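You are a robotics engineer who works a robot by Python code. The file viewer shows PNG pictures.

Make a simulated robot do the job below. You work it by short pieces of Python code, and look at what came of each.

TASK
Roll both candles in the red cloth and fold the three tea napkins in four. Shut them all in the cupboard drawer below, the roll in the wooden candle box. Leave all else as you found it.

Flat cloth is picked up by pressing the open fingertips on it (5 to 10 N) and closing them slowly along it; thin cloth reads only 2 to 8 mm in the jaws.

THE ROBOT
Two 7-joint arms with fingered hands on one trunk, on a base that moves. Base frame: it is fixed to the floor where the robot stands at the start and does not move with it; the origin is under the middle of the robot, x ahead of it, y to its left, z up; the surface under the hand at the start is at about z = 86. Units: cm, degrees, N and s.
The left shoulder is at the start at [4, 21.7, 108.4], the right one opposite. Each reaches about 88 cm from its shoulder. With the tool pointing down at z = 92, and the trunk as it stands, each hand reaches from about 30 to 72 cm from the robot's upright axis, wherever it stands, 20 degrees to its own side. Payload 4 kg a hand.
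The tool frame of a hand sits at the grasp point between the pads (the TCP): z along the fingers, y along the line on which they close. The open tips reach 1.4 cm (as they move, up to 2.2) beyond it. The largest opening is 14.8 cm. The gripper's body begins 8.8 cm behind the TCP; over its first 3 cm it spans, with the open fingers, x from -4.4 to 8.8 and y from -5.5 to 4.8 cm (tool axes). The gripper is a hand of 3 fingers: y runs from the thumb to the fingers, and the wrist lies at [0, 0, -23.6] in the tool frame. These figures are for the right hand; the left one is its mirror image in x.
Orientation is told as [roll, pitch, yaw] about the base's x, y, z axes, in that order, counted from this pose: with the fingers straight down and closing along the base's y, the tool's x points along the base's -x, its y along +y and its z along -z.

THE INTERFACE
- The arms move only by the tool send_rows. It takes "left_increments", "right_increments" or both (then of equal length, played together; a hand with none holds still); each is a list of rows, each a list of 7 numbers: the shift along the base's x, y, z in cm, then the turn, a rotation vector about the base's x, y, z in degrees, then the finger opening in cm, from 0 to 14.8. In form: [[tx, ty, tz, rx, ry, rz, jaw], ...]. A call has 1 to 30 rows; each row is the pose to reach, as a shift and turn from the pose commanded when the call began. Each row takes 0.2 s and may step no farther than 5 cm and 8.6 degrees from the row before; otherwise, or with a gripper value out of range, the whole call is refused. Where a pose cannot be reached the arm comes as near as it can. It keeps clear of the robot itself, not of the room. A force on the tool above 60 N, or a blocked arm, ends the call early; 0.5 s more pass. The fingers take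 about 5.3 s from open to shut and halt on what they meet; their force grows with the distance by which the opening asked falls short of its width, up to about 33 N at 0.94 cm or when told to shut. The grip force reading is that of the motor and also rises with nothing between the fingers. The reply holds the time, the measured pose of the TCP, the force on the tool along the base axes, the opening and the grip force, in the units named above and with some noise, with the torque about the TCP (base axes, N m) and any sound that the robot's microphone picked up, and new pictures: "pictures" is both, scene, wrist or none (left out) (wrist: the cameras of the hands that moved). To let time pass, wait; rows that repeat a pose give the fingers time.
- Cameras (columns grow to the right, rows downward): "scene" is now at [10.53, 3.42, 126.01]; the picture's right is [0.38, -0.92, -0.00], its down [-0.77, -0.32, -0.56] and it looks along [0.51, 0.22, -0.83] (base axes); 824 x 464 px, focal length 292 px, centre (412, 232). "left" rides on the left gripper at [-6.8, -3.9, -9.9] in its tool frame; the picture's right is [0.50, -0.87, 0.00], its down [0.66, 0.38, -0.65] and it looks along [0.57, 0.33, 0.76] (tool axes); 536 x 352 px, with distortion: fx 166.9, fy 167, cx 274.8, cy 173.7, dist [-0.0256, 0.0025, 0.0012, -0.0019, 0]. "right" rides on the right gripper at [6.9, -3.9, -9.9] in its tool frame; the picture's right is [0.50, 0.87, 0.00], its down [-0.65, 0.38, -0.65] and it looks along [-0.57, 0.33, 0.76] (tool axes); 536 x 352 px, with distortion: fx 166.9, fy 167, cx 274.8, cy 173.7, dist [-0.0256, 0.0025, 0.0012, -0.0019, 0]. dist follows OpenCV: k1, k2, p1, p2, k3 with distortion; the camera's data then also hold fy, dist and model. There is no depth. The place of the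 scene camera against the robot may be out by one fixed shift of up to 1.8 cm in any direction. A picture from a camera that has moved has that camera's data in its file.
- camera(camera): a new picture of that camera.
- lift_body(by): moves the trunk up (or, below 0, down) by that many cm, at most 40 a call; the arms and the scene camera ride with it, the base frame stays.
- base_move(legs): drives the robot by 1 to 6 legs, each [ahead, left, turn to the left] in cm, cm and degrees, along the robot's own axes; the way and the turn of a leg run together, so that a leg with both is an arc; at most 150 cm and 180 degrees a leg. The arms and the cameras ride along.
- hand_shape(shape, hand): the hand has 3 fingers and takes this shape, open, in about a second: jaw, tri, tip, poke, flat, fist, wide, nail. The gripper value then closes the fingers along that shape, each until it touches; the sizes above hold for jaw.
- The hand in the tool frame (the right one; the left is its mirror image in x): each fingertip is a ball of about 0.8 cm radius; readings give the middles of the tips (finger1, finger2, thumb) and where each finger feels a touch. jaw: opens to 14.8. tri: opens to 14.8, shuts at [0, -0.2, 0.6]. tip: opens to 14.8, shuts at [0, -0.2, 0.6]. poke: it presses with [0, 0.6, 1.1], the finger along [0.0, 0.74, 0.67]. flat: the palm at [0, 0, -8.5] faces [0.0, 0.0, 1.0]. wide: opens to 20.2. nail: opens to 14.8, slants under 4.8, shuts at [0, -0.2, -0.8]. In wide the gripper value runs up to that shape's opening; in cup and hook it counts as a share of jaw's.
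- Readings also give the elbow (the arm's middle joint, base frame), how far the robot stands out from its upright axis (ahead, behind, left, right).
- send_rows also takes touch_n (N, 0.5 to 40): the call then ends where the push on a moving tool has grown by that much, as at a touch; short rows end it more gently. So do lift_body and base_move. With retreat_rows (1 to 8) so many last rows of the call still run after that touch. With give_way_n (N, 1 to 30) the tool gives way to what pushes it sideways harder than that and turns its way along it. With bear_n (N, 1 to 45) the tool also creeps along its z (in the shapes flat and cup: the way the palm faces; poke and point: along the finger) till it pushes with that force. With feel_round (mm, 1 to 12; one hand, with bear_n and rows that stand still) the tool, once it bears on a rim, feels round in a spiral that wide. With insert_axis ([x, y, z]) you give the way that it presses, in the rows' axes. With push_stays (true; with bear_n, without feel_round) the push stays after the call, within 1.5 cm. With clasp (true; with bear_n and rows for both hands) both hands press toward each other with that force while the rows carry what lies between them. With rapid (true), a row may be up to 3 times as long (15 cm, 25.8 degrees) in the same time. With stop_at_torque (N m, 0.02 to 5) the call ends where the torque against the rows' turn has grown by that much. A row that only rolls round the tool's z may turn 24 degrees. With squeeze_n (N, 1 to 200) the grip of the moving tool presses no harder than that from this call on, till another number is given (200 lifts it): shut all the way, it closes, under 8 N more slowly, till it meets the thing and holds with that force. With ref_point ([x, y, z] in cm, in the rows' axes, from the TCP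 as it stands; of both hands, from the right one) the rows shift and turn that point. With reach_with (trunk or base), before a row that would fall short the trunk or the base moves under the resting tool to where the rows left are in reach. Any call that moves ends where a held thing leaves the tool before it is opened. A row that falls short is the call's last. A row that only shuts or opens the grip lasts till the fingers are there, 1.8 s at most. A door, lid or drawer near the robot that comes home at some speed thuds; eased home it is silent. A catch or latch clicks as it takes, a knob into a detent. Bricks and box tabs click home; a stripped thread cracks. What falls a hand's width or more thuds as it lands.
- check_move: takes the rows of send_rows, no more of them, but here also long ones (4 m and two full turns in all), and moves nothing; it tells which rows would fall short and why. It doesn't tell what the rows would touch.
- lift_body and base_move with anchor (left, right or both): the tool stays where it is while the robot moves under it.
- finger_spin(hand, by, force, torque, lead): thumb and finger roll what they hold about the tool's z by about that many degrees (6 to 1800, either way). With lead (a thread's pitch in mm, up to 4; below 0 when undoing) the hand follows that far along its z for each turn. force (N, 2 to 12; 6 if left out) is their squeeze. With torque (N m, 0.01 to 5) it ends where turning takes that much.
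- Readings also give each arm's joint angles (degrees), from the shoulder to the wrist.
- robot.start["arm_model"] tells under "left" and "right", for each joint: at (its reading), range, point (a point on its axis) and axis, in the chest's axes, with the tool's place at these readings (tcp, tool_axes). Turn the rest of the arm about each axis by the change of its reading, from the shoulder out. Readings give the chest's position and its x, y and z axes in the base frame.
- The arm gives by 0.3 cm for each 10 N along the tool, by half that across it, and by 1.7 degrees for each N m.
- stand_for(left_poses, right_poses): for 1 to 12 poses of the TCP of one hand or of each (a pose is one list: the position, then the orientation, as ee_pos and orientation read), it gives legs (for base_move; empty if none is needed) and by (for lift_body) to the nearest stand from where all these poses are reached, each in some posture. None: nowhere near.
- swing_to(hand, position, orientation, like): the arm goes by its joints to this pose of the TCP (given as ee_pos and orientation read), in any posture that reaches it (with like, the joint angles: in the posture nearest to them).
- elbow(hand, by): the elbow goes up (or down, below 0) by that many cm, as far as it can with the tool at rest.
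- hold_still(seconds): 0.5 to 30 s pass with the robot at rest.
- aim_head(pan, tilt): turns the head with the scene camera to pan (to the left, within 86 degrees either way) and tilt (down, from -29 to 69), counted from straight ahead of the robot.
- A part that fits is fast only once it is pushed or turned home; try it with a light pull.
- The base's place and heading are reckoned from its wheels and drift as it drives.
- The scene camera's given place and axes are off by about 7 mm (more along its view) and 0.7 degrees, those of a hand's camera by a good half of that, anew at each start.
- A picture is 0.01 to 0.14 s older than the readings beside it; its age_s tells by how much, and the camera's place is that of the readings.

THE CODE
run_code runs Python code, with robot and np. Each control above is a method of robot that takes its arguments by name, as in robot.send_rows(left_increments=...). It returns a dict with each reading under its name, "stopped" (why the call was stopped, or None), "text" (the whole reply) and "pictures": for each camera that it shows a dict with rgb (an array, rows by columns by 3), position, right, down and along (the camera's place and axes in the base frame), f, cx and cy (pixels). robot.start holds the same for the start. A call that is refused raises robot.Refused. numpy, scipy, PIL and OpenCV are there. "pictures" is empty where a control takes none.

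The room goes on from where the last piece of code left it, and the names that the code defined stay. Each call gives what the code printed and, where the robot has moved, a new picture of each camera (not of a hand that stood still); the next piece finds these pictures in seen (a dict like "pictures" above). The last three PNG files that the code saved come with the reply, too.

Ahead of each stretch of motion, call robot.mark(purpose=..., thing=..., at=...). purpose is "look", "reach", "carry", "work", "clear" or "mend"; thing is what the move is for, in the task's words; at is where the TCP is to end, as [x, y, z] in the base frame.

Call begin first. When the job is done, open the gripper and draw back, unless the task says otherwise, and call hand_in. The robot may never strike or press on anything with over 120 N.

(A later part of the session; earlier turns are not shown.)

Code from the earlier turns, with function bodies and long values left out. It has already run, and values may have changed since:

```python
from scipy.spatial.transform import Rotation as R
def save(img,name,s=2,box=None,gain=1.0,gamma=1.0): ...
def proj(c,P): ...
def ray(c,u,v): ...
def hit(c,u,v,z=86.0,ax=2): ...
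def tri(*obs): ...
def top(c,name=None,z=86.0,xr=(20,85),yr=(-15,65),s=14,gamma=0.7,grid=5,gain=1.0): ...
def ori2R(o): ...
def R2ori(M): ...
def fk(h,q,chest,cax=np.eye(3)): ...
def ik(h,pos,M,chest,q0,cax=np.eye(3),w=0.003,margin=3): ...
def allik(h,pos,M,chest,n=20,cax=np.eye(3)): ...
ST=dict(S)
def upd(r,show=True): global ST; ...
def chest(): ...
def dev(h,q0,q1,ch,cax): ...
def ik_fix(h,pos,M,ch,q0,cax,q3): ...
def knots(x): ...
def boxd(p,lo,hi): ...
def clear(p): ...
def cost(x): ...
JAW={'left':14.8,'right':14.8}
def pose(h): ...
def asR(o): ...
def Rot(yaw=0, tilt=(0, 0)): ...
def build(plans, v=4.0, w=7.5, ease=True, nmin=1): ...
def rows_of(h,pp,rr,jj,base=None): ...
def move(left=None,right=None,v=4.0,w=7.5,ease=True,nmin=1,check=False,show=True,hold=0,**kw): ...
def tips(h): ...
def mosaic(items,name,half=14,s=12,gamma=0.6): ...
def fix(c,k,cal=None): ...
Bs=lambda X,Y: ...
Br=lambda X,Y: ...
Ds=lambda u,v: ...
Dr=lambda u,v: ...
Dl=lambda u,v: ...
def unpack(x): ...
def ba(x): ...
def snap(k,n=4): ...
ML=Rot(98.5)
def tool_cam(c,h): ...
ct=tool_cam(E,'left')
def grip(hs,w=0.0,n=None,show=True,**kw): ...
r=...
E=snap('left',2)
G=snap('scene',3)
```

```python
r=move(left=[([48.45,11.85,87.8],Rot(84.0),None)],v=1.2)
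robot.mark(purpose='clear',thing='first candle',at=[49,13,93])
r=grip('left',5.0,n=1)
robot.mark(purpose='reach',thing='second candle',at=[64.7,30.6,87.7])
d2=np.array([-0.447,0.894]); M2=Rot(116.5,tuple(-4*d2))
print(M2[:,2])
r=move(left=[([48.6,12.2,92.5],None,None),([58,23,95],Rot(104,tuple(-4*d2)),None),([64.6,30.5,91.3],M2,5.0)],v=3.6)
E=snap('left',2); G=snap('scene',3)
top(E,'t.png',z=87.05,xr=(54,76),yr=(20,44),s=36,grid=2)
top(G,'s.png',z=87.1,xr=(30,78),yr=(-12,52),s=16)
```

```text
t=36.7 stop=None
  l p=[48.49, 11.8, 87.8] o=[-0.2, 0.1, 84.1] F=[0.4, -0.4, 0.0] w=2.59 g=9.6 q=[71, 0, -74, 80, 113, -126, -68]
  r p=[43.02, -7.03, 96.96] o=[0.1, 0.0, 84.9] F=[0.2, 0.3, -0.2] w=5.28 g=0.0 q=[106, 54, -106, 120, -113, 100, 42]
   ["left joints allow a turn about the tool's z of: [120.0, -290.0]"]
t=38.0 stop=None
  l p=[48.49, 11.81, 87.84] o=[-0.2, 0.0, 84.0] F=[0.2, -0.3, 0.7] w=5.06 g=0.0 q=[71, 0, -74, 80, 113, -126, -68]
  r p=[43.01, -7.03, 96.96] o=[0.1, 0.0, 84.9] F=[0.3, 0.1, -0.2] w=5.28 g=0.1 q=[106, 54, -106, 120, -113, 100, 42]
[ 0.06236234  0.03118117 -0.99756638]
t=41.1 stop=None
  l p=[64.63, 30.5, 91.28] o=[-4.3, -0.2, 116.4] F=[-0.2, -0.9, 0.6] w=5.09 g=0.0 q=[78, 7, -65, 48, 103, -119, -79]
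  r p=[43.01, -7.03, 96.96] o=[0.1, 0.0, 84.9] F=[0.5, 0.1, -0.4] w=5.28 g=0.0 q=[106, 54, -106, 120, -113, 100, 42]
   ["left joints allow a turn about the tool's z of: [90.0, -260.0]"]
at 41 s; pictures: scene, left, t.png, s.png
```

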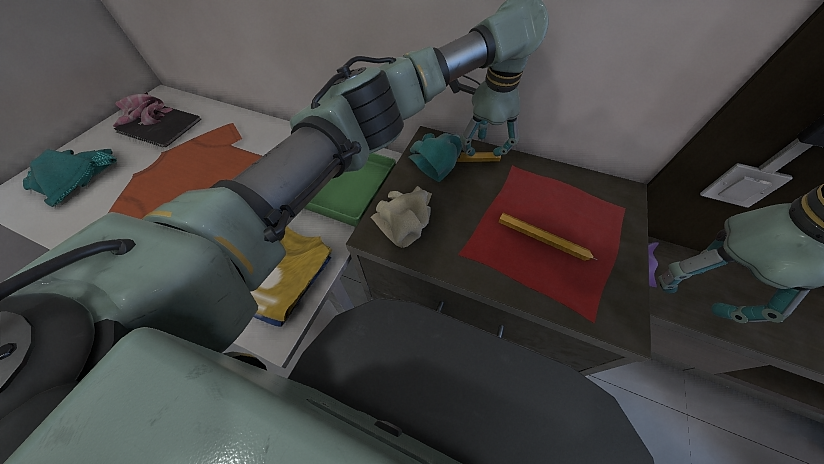

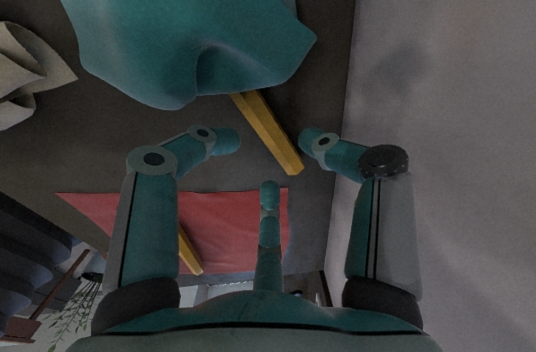

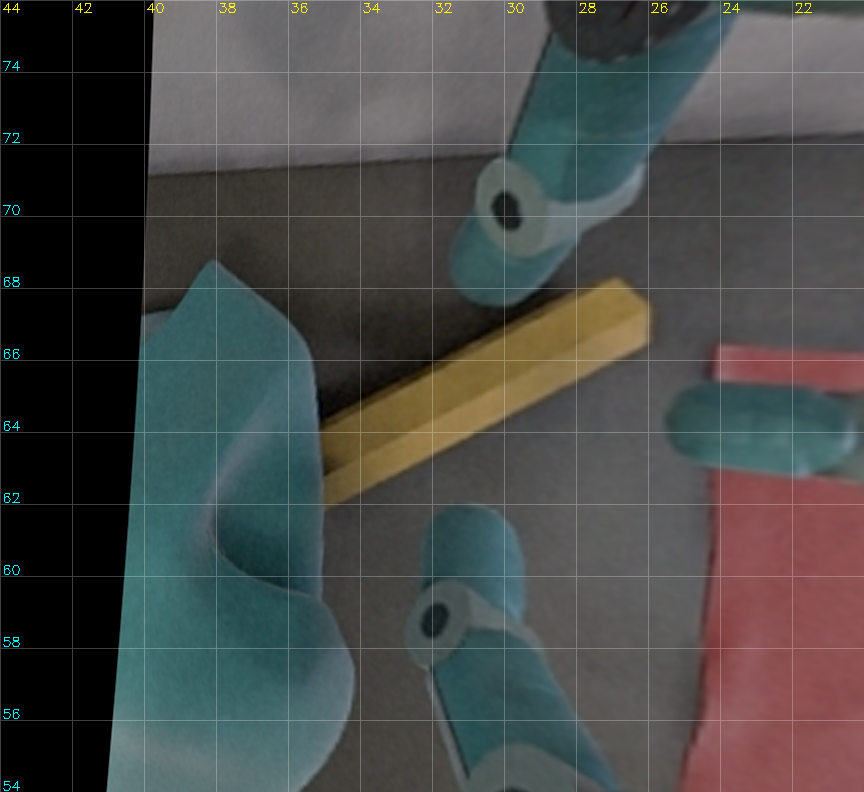

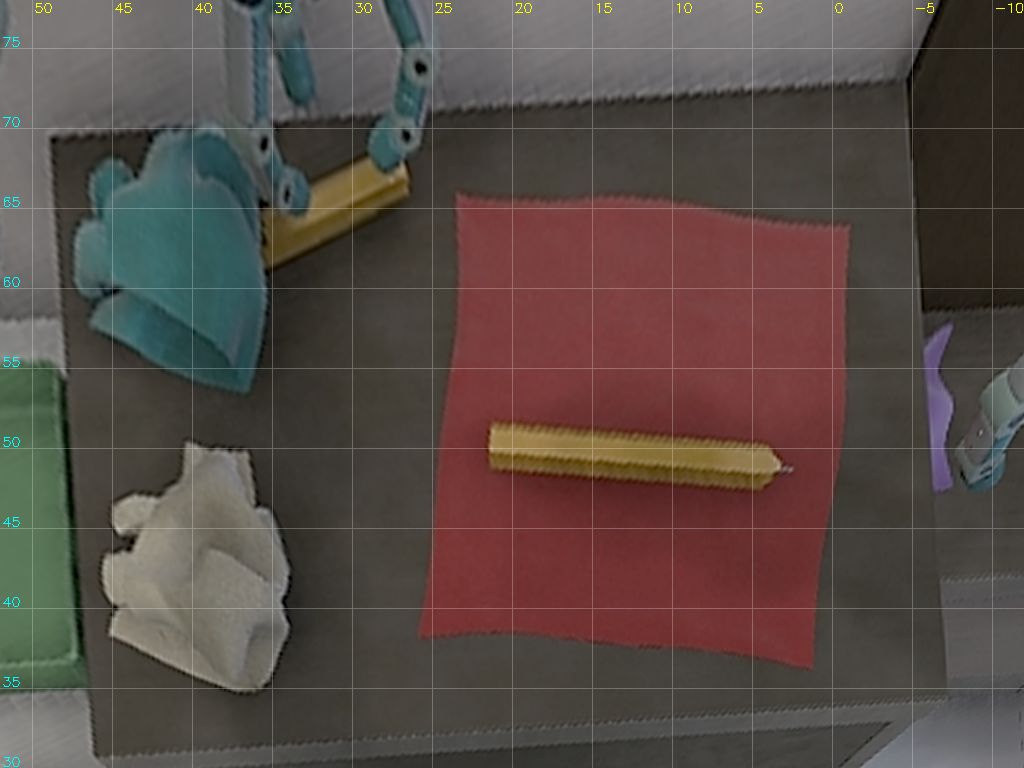

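```python
r=move(left=[([64.4,30.7,87.62],M2,4.8)],v=2.0)
r=grip('left',0,squeeze_n=13); print(ST['left_fingertips'])
robot.mark(purpose='carry',thing='second candle',at=[46.5,8,89])
r=move(left=[([64.9,26,88.1],Rot(112,tuple(-4*d2)),None),([63.8,20.5,88.6],Rot(102,tuple(-4*d2)),None),([61,16.5,92.5],Rot(92,(0,-6)),None)],v=2.2)
print(ST['left_fingertips'])
E=snap('left',2); G=snap('scene',3)
top(G,'s.png',z=86.1,xr=(30,78),yr=(-12,52),s=16)
top(E,'t.png',z=92.1,xr=(50,72),yr=(5,35),s=30,grid=2)
```

```text
t=42.5 stop=None
  l p=[64.31, 30.74, 87.68] o=[-3.8, 0.2, 116.4] F=[0.2, -0.3, 0.4] w=4.82 g=0.1 q=[75, 7, -65, 48, 99, -115, -82]
  r p=[43.01, -7.02, 96.96] o=[0.1, 0.0, 84.9] F=[0.5, 0.2, -0.7] w=5.28 g=0.1 q=[106, 54, -106, 120, -113, 100, 42]
   ["left joints allow a turn about the tool's z of: [80.0, -260.0]"]
t=45.4 stop=None
  l p=[64.33, 30.68, 87.62] o=[-3.7, 0.2, 116.4] F=[0.3, -0.3, 0.4] w=2.21 g=13.4 q=[75, 7, -65, 48, 99, -115, -82]
  r p=[43.0, -7.02, 96.97] o=[0.1, 0.0, 84.9] F=[0.7, 0.5, -0.1] w=5.28 g=0.1 q=[106, 54, -106, 120, -113, 100, 42]
   ['left_touch: [[-0.06, 0.27, 0.36], [0.67, 0.3, 0.27], [0.01, -1.97, 0.65]]']
[[-0.22, 0.74, 0.37], [1.01, 0.76, 0.24], [-0.01, -2.53, 0.61]]
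t=47.9 stop=None
  l p=[60.99, 16.53, 92.53] o=[-6.3, 0.1, 92.2] F=[0.0, -0.4, -1.0] w=2.16 g=13.2 q=[78, -3, -65, 55, 102, -121, -87]
  r p=[43.01, -7.02, 96.96] o=[0.1, 0.0, 84.9] F=[0.6, 0.3, -0.2] w=5.28 g=0.1 q=[106, 54, -106, 120, -113, 100, 42]
   ["left joints allow a turn about the tool's z of: [80.0, -270.0]"]
[[-0.32, 0.63, 0.45], [0.96, 0.62, 0.17], [0.03, -2.62, 0.61]]
at 48 s; pictures: scene, left, s.png, t.png
```

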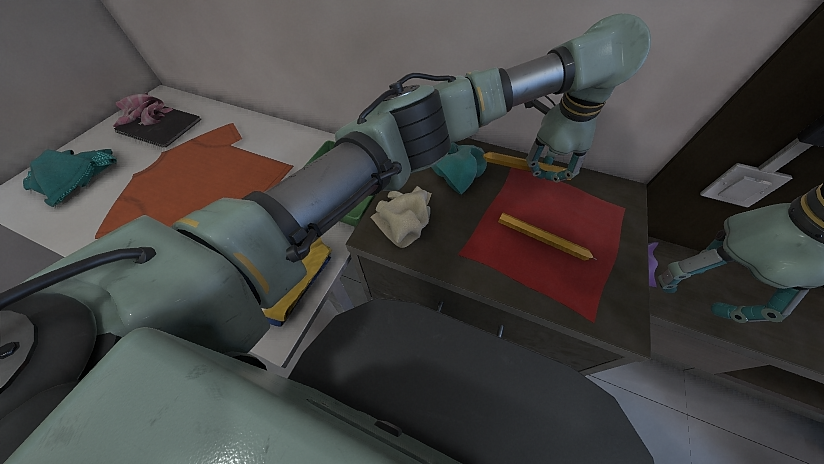

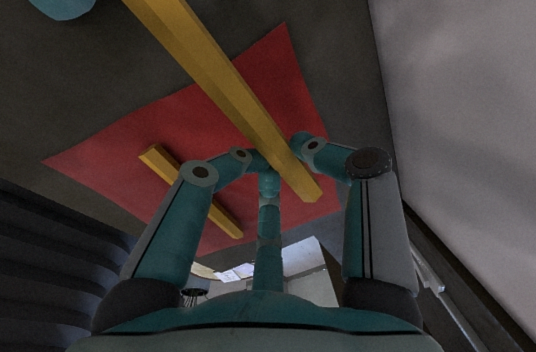

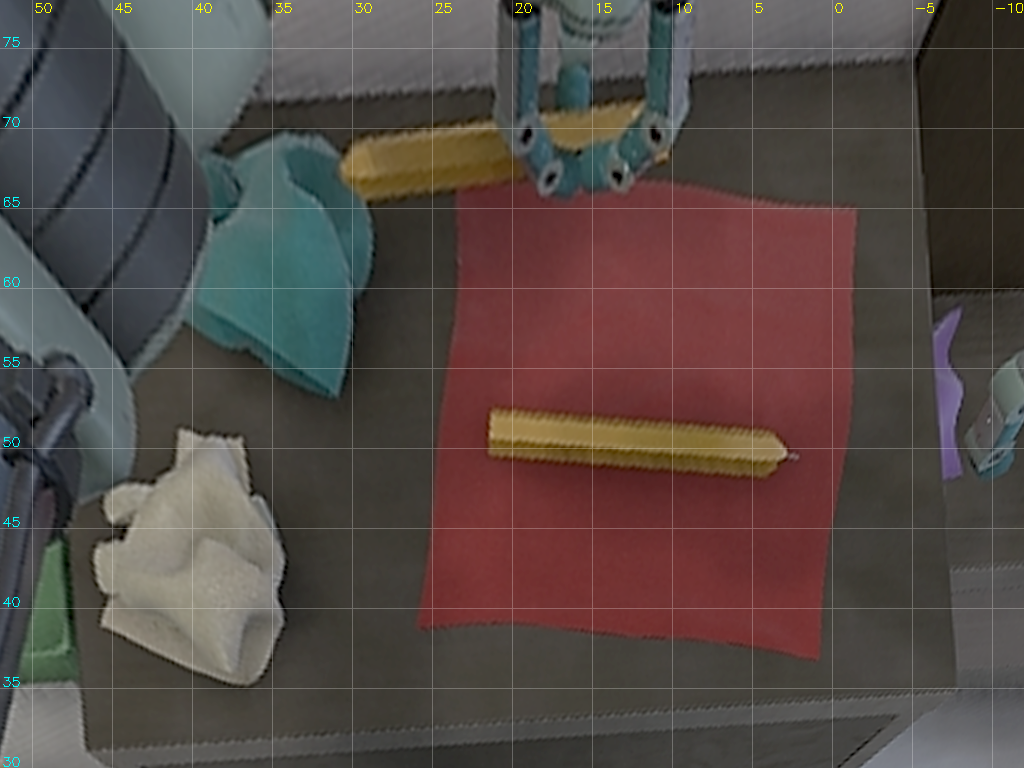

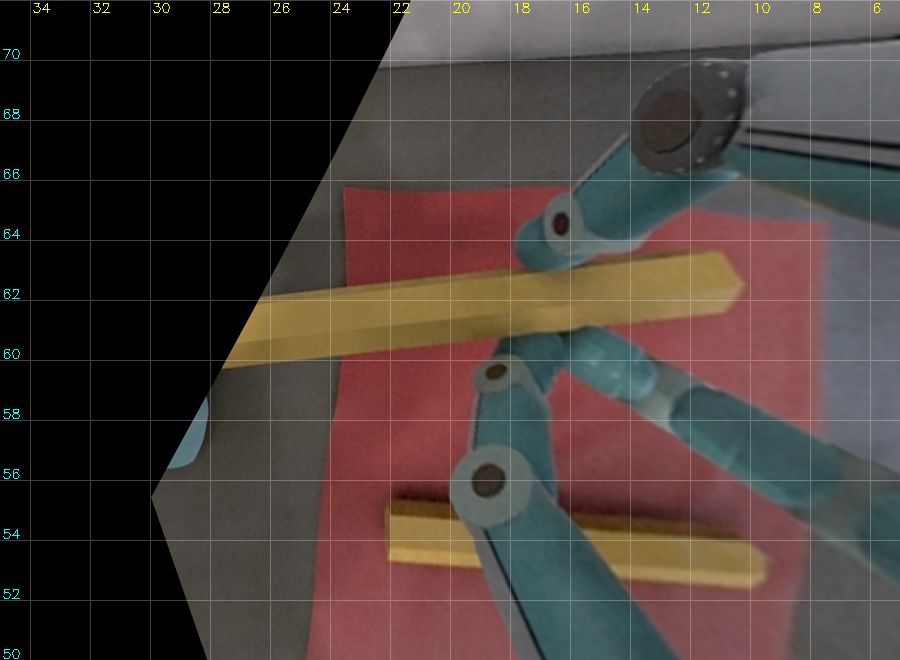

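```python
vv=np.array([0.077,0.997]); 
M3=Rot(81.7,tuple(-28*vv)); ct_=np.array([-4.2,-0.66,0.4])
tcp=np.array([47.0,12.6,88.25])-M3@ct_; print(tcp)
robot.mark(purpose='carry',thing='second candle',at=list(map(float,tcp)))
pl=[([53,11.5,93],Rot(85,tuple(-18*vv)),None),(tcp+[-0.1,0,1.6],M3,None)]
move(left=pl,check=True)
r=move(left=pl,v=3.0)
E=snap('left',2); H=snap('right',2); print(ST['left_fingertips'])
top(E,'t.png',z=89.85,xr=(38,58),yr=(0,26),s=34,grid=2)
top(E,'s.png',z=87.1,xr=(38,58),yr=(0,26),s=34,grid=2)
save(H,'r.png',3,gamma=0.7)
```

```text
[45.66343227  8.54522788 88.16050268]
7 rows: every row is in reach
left fingertips at the last pose, as now bent (base frame): [[45.3, 8.9, 89.0], [45.0, 7.6, 89.2], [48.1, 8.2, 90.4]]
t=50.5 stop=None
  l p=[45.45, 8.56, 89.74] o=[-27.3, -1.7, 81.9] F=[0.4, -0.7, 0.6] w=2.23 g=12.7 q=[72, -1, -85, 106, 92, -127, -46]
  r p=[43.02, -7.01, 96.96] o=[0.1, 0.0, 84.9] F=[0.3, 0.0, -0.5] w=5.28 g=0.1 q=[106, 54, -106, 120, -113, 100, 42]
   ["left joints allow a turn about the tool's z of: [120.0, -220.0]"]
[[-0.32, 0.63, 0.45], [1.01, 0.53, 0.24], [0.03, -2.62, 0.61]]
at 50 s; pictures: scene, left, t.png, s.png, r.png
```

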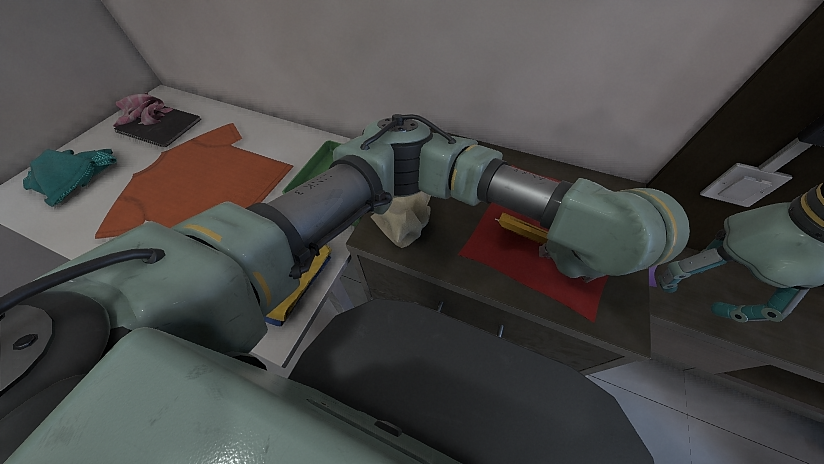

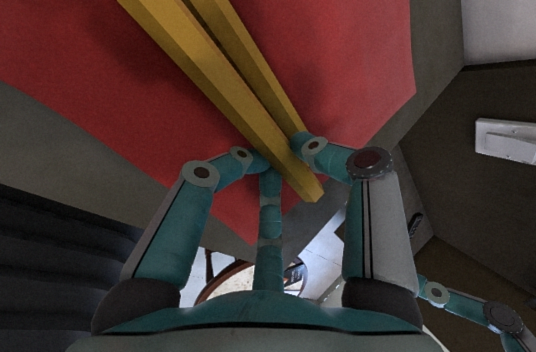

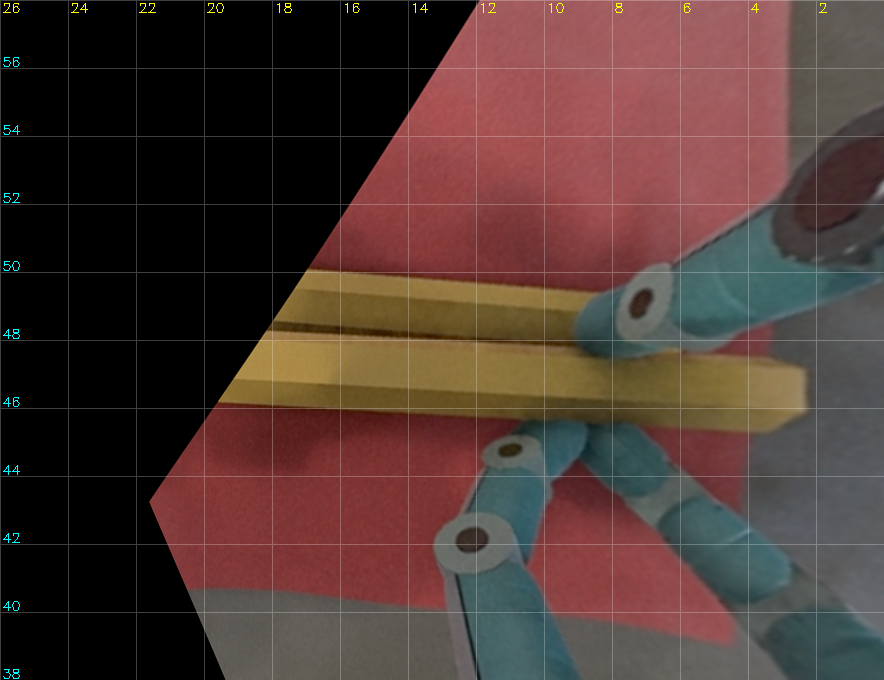

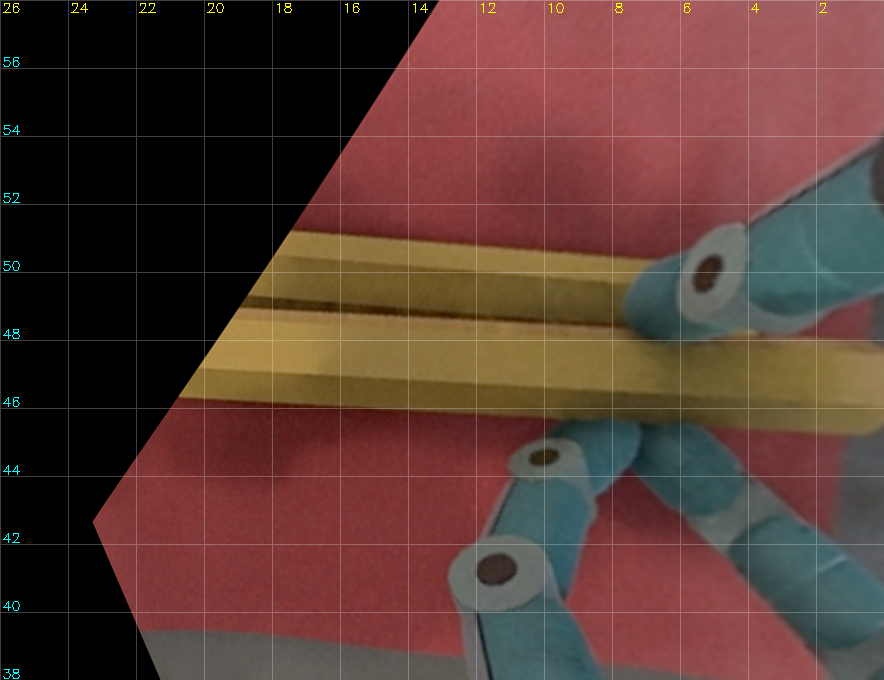

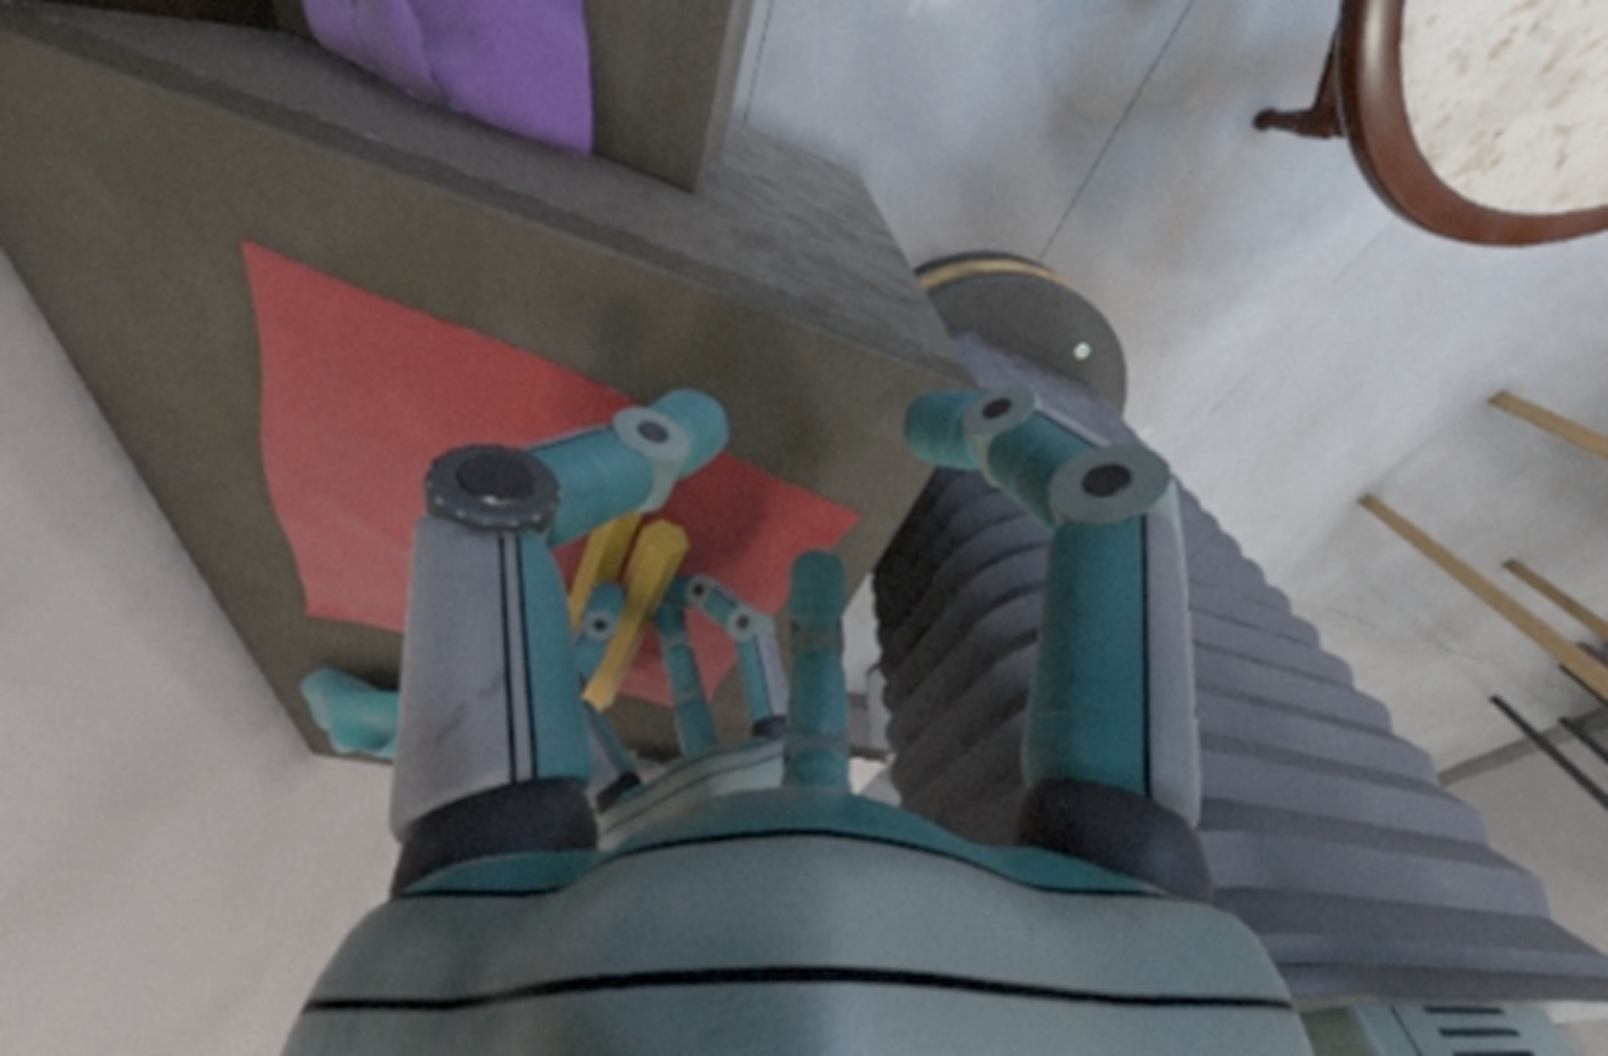

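```python
M3b=R.from_rotvec([0,0,-1.7],degrees=True).as_matrix()@M3
p,_=pose('left')
r=move(left=[([45.6,8.6,88.2],M3b,None)],v=0.8)
robot.mark(purpose='clear',thing='second candle',at=[44,9,92])
r=grip('left',4.0,n=1)
p,M=pose('left')
r=move(left=[(p+[-1.2,0,3.5],None,4.4),([41.5,22,93],Rot(85.3,(0,-5)),4.4)],right=[([42,-4,95],None,4.4),([40,1.5,93],Rot(85.3,(0,-5)),4.4)],v=3.5)
E=snap('left',2); H=snap('right',2); G=snap('scene',3)
top(G,'s.png',z=87.1,xr=(30,70),yr=(-8,32),s=22)
top(E,'t.png',z=86.1,xr=(32,58),yr=(0,30),s=30,grid=2)
top(H,'r.png',z=86.1,xr=(32,58),yr=(-4,26),s=30,grid=2)
```

```text
t=52.6 stop=None
  l p=[45.69, 8.56, 88.2] o=[-28.3, -1.9, 80.9] F=[0.0, 0.3, 1.5] w=2.23 g=13.1 q=[70, 0, -86, 106, 87, -125, -49]
  r p=[43.0, -7.03, 96.97] o=[0.1, 0.0, 84.9] F=[0.2, 0.2, -0.3] w=5.28 g=0.0 q=[106, 54, -106, 120, -113, 100, 42]
   ["left joints allow a turn about the tool's z of: [120.0, -220.0]"]
t=54.0 stop=None
  l p=[45.72, 8.58, 88.17] o=[-28.3, -1.9, 80.9] F=[0.0, 0.0, 0.8] w=4.13 g=0.0 q=[70, 0, -86, 106, 87, -125, -49]
  r p=[43.01, -7.02, 96.96] o=[0.1, 0.0, 84.9] F=[0.4, 0.4, -0.4] w=5.28 g=0.0 q=[106, 54, -106, 120, -113, 100, 42]
t=56.4 stop=None
  l p=[41.49, 22.03, 93.07] o=[-5.2, -0.1, 85.1] F=[0.2, -0.2, 0.2] w=4.49 g=0.0 q=[80, 18, -79, 115, 122, -124, -51]
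  r p=[40.02, 1.52, 93.04] o=[-4.9, -0.4, 85.2] F=[0.1, 0.1, -0.7] w=4.42 g=0.2 q=[100, 43, -104, 130, -123, 95, 67]
   ["left joints allow a turn about the tool's z of: [140.0, -270.0]", "right joints allow a turn about the tool's z of: [140.0, -250.0]"]
at 56 s; pictures: scene, right, left, s.png, t.png, r.png
```

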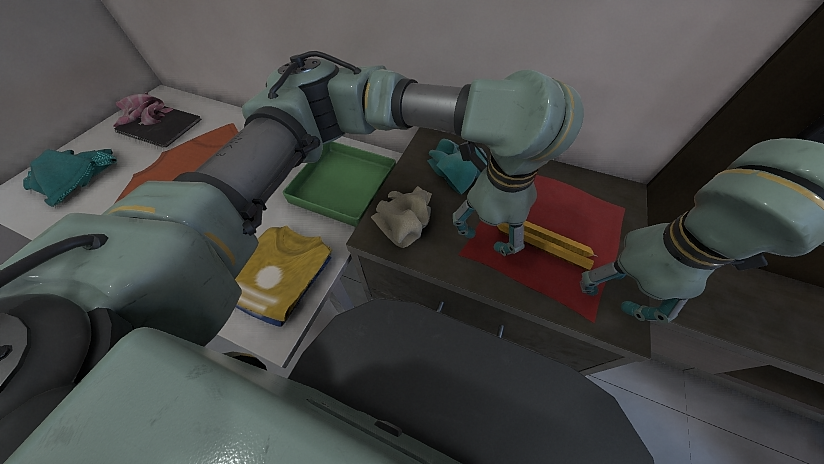

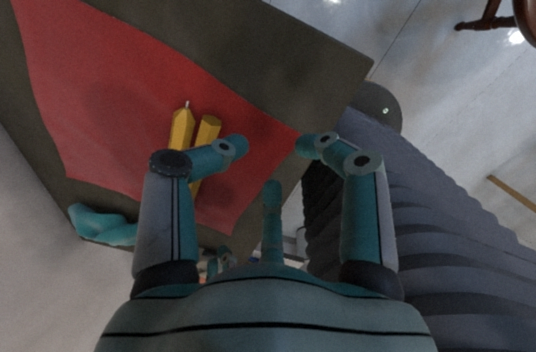

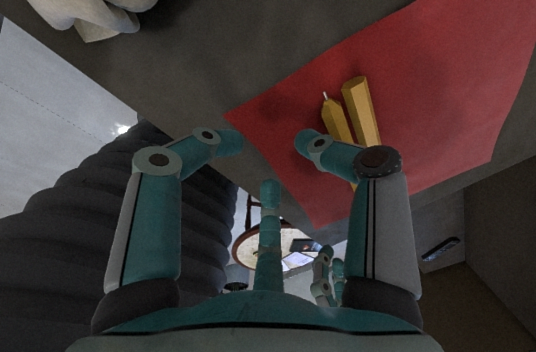

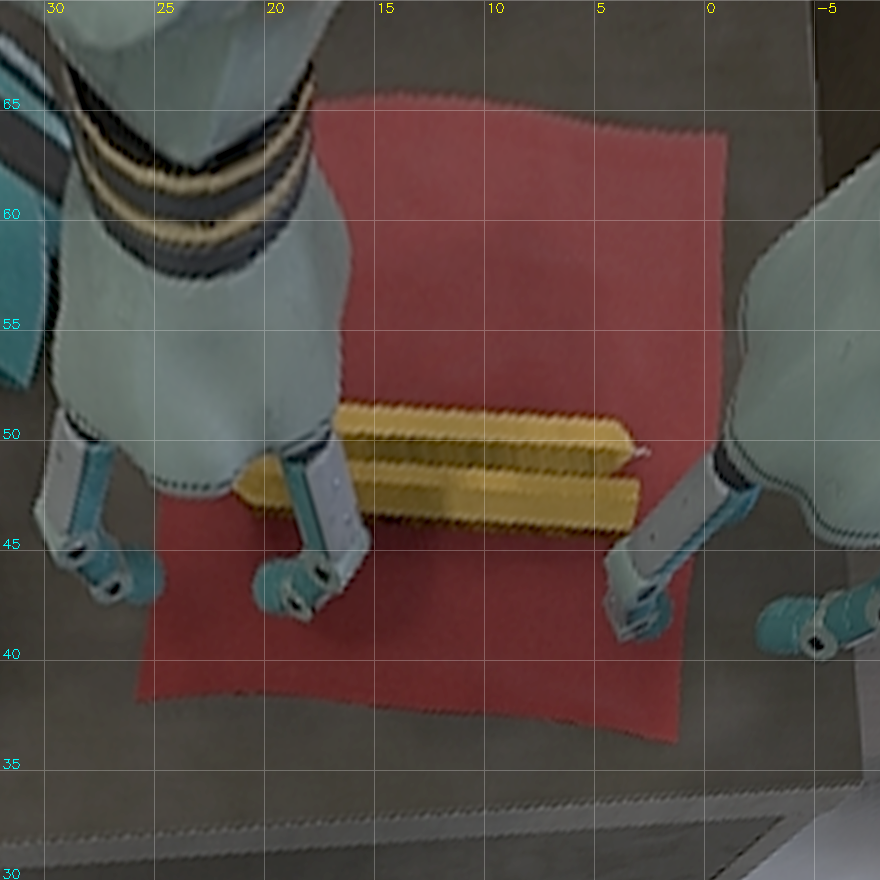

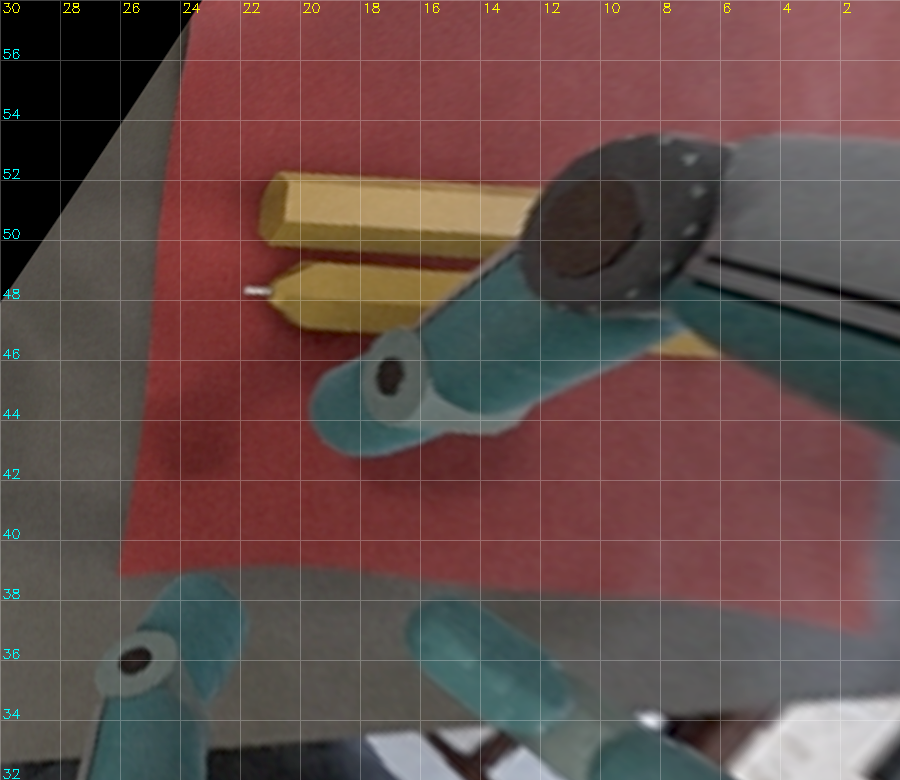

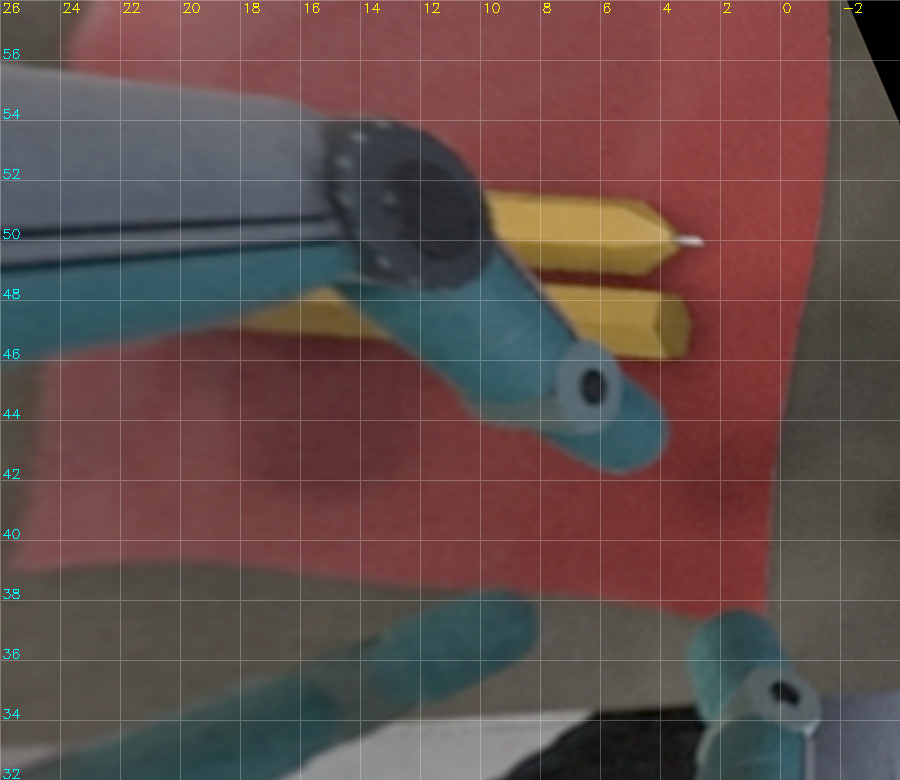

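```python
robot.mark(purpose='reach',thing='red cloth',at=[40.85,22.1,87.5])
pl=[([40.85,22.1,87.9],Rot(88),3.8)]; pr=[([39.4,4.2,87.9],Rot(83),3.8)]
move(left=pl,right=pr,check=True)
r=move(left=pl,right=pr,v=2.5)
def pinch(hs,bear=7,step=0.35,pre=3,sq=20,drift=None,show=True):
    if isinstance(hs,str): hs=[hs]
    w0=max(JAW[h] for h in hs); n=max(1,int(np.ceil((w0-1.3)/step)))
    rows={}
    for h in hs:
        ws=[JAW[h]]*pre+list(np.linspace(JAW[h],1.3,n+1)[1:])+[0,0]
        dr=np.zeros(3) if not drift or h not in drift else np.array(drift[h],float)
        rows[h+'_increments']=[[*map(float,dr*(JAW[h]-w)/JAW[h]),0,0,0,float(w)] for w in ws]
    kw=dict(bear_n=bear) if bear else {}
    r=robot.send_rows(**rows,squeeze_n=sq,**kw)
    for h in hs: JAW[h]=0.0
    upd(r,show)
    for h in hs: print('  ',h,r[h+'_fingertips'],r.get(h+'_touch'),r.get(h+'_mean force'))
    return r
robot.mark(purpose='work',thing='red cloth',at=[40.85,22.1,87.5])
r=pinch(['left','right'])
E=snap('left',2); H=snap('right',2); G=snap('scene',3)
save(E,'l.png',5,box=(150,50,420,260),gamma=0.6); save(H,'r.png',5,box=(130,50,400,260),gamma=0.6)
```

```text
3 rows: every row is in reach
left fingertips at the last pose, as now bent (base frame): [[39.4, 24.7, 87.2], [39.3, 19.5, 87.2], [43.9, 22.0, 87.2]]
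right fingertips at the last pose, as now bent (base frame): [[37.6, 1.9, 87.3], [38.2, 7.0, 87.3], [42.3, 3.9, 87.3]]
t=57.7 stop=None
  l p=[40.86, 22.1, 87.88] o=[0.0, -0.2, 87.9] F=[-0.2, -0.5, 0.4] w=3.67 g=0.1 q=[73, 18, -80, 110, 119, -123, -52]
  r p=[39.37, 4.24, 87.87] o=[-0.4, 0.1, 83.3] F=[0.4, -0.2, 0.3] w=3.82 g=0.1 q=[92, 37, -105, 125, -125, 92, 71]
   ["left joints allow a turn about the tool's z of: [140.0, -270.0]", "right joints allow a turn about the tool's z of: [130.0, -260.0]"]
t=65.7 stop=None
  l p=[40.87, 22.08, 87.73] o=[-0.1, 0.0, 88.0] F=[1.0, -1.2, 6.2] w=0.0 g=20.0 q=[72, 18, -80, 110, 118, -123, -53]
  r p=[39.33, 4.26, 87.18] o=[-0.2, -0.2, 83.3] F=[1.5, -0.8, 6.6] w=1.15 g=19.9 q=[91, 37, -105, 125, -125, 91, 71]
   left [[-0.55, 0.37, 0.71], [0.53, 0.4, 0.79], [0.0, -0.5, 0.75]] None [0.21, -0.4, 6.99]
   right [[0.48, 0.21, 0.26], [-0.48, 0.18, 0.21], [-0.01, -0.69, 0.22]] None [0.68, -0.21, 6.31]
at 66 s; pictures: scene, right, left, l.png, r.png
```

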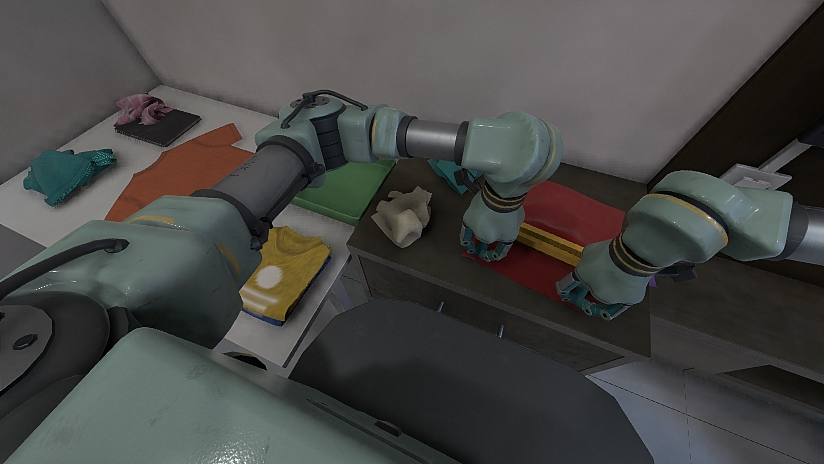

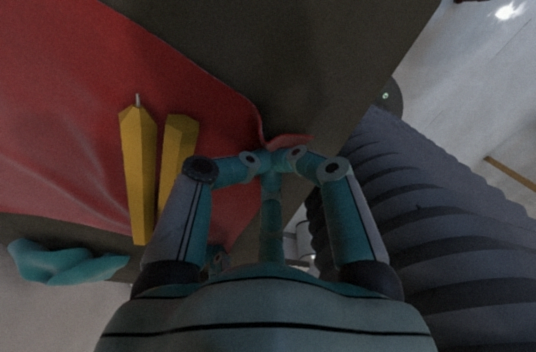

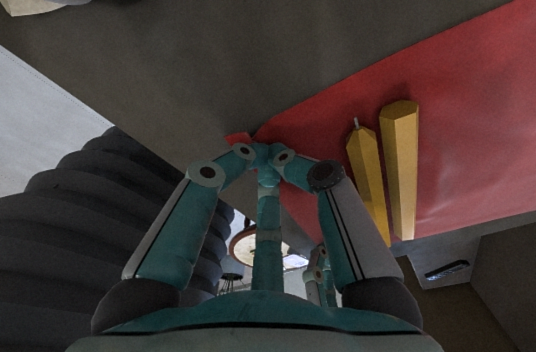

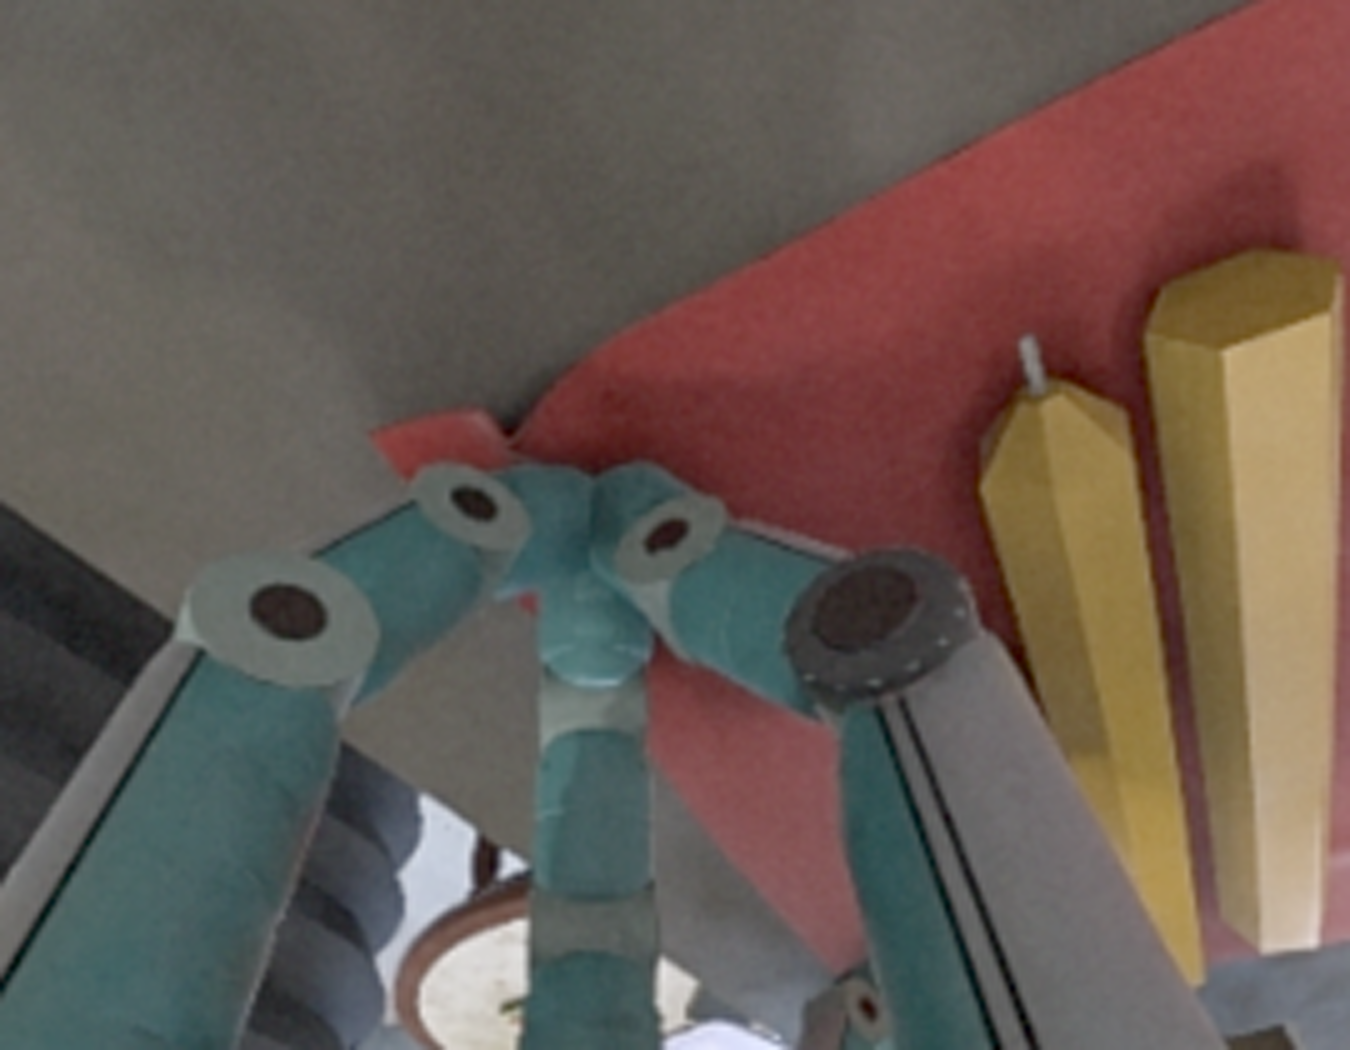

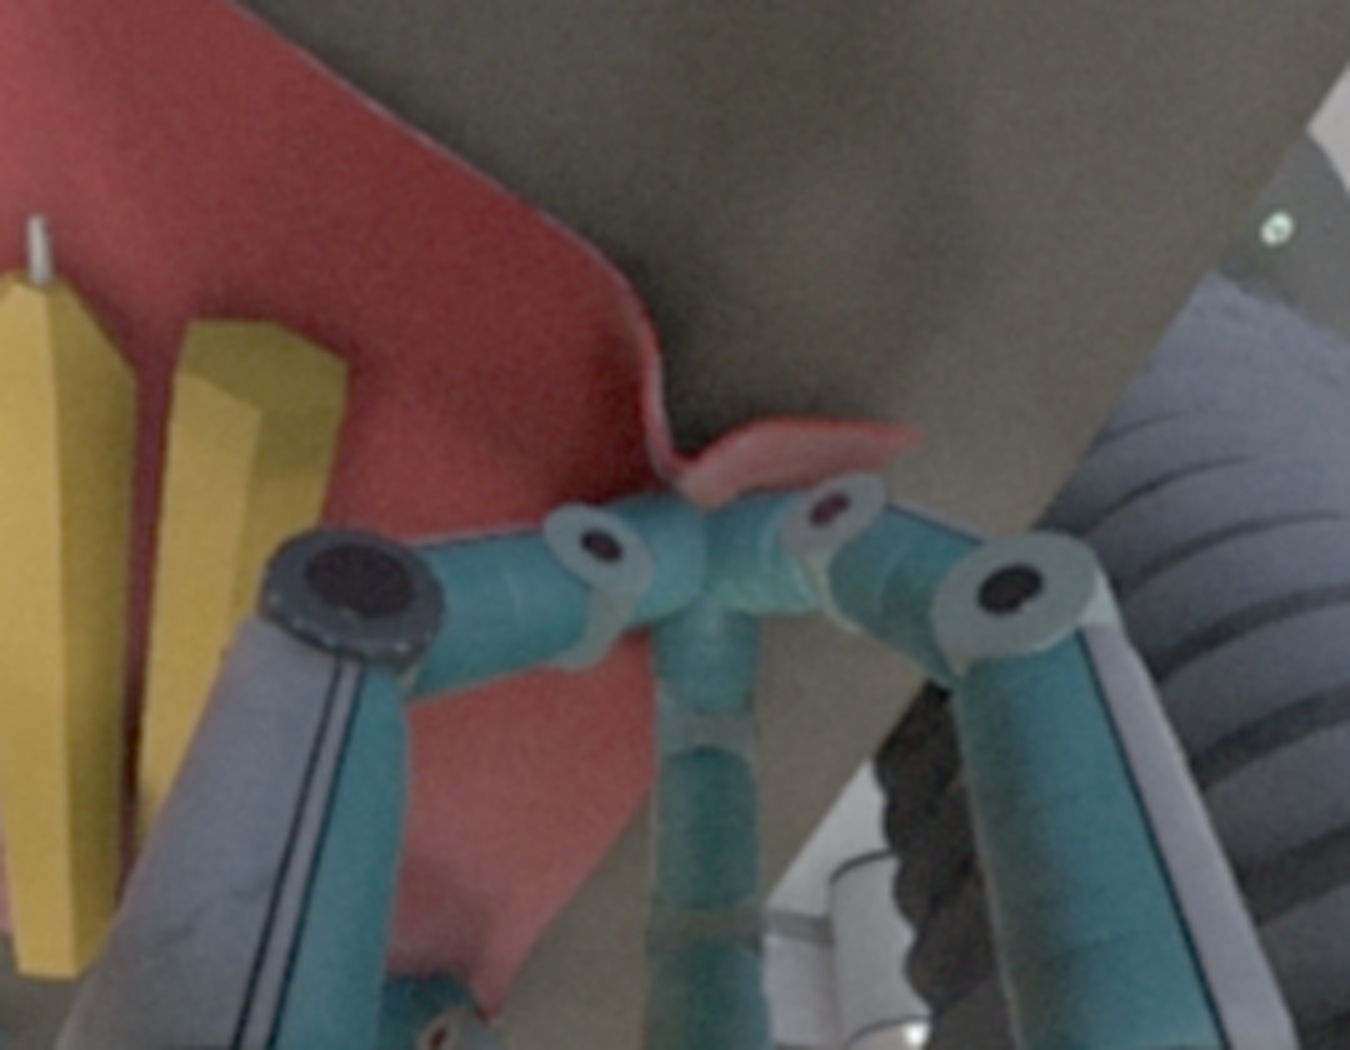

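```python
robot.mark(purpose='work',thing='red cloth',at=[48,21.5,90.5])
r=move(left=[([41.7,22.0,90.2],None,None),([44,21.8,92.3],Rot(87,(0,8)),None)],right=[([40.3,4.2,89.9],None,None),([42.8,4.1,92.2],Rot(85,(0,8)),None)],v=1.2)
print(ST['left_fingertips'],ST['right_fingertips'])
E=snap('left',2); H=snap('right',2); G=snap('scene',3)
save(E,'l.png',4,box=(130,0,450,260),gamma=0.6); save(H,'r.png',4,box=(100,0,420,260),gamma=0.6); save(G,'s.png',6,box=(440,170,660,340),gamma=0.6)
```

```text
t=67.0 stop=stopped in row 5 (right hand): the held thing left the tool; the commanded pose is now the measured one
  l p=[42.08, 21.96, 90.54] o=[2.1, -0.2, 88.0] F=[0.5, -0.4, 0.2] w=0.0 g=5.3 q=[77, 17, -80, 106, 125, -123, -54]
  r p=[40.86, 4.13, 90.25] o=[1.9, 0.4, 83.8] F=[1.2, -0.4, -0.2] w=0.07 g=0.0 q=[95, 37, -104, 121, -119, 94, 64]
   ["left joints allow a turn about the tool's z of: [140.0, -280.0]", "right joints allow a turn about the tool's z of: [140.0, -240.0]", 'stopped in row 5 (right hand): the held thing left the tool; the commanded pose is now the measured one']
[[-0.7, 0.44, 0.63], [0.75, 0.38, 0.8], [0.04, -0.65, 0.72]] [[0.72, 0.33, 0.67], [-0.59, 0.4, 0.8], [0.02, -0.87, 0.64]]
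at 68 s; pictures: scene, right, left, l.png, r.png, s.png
```

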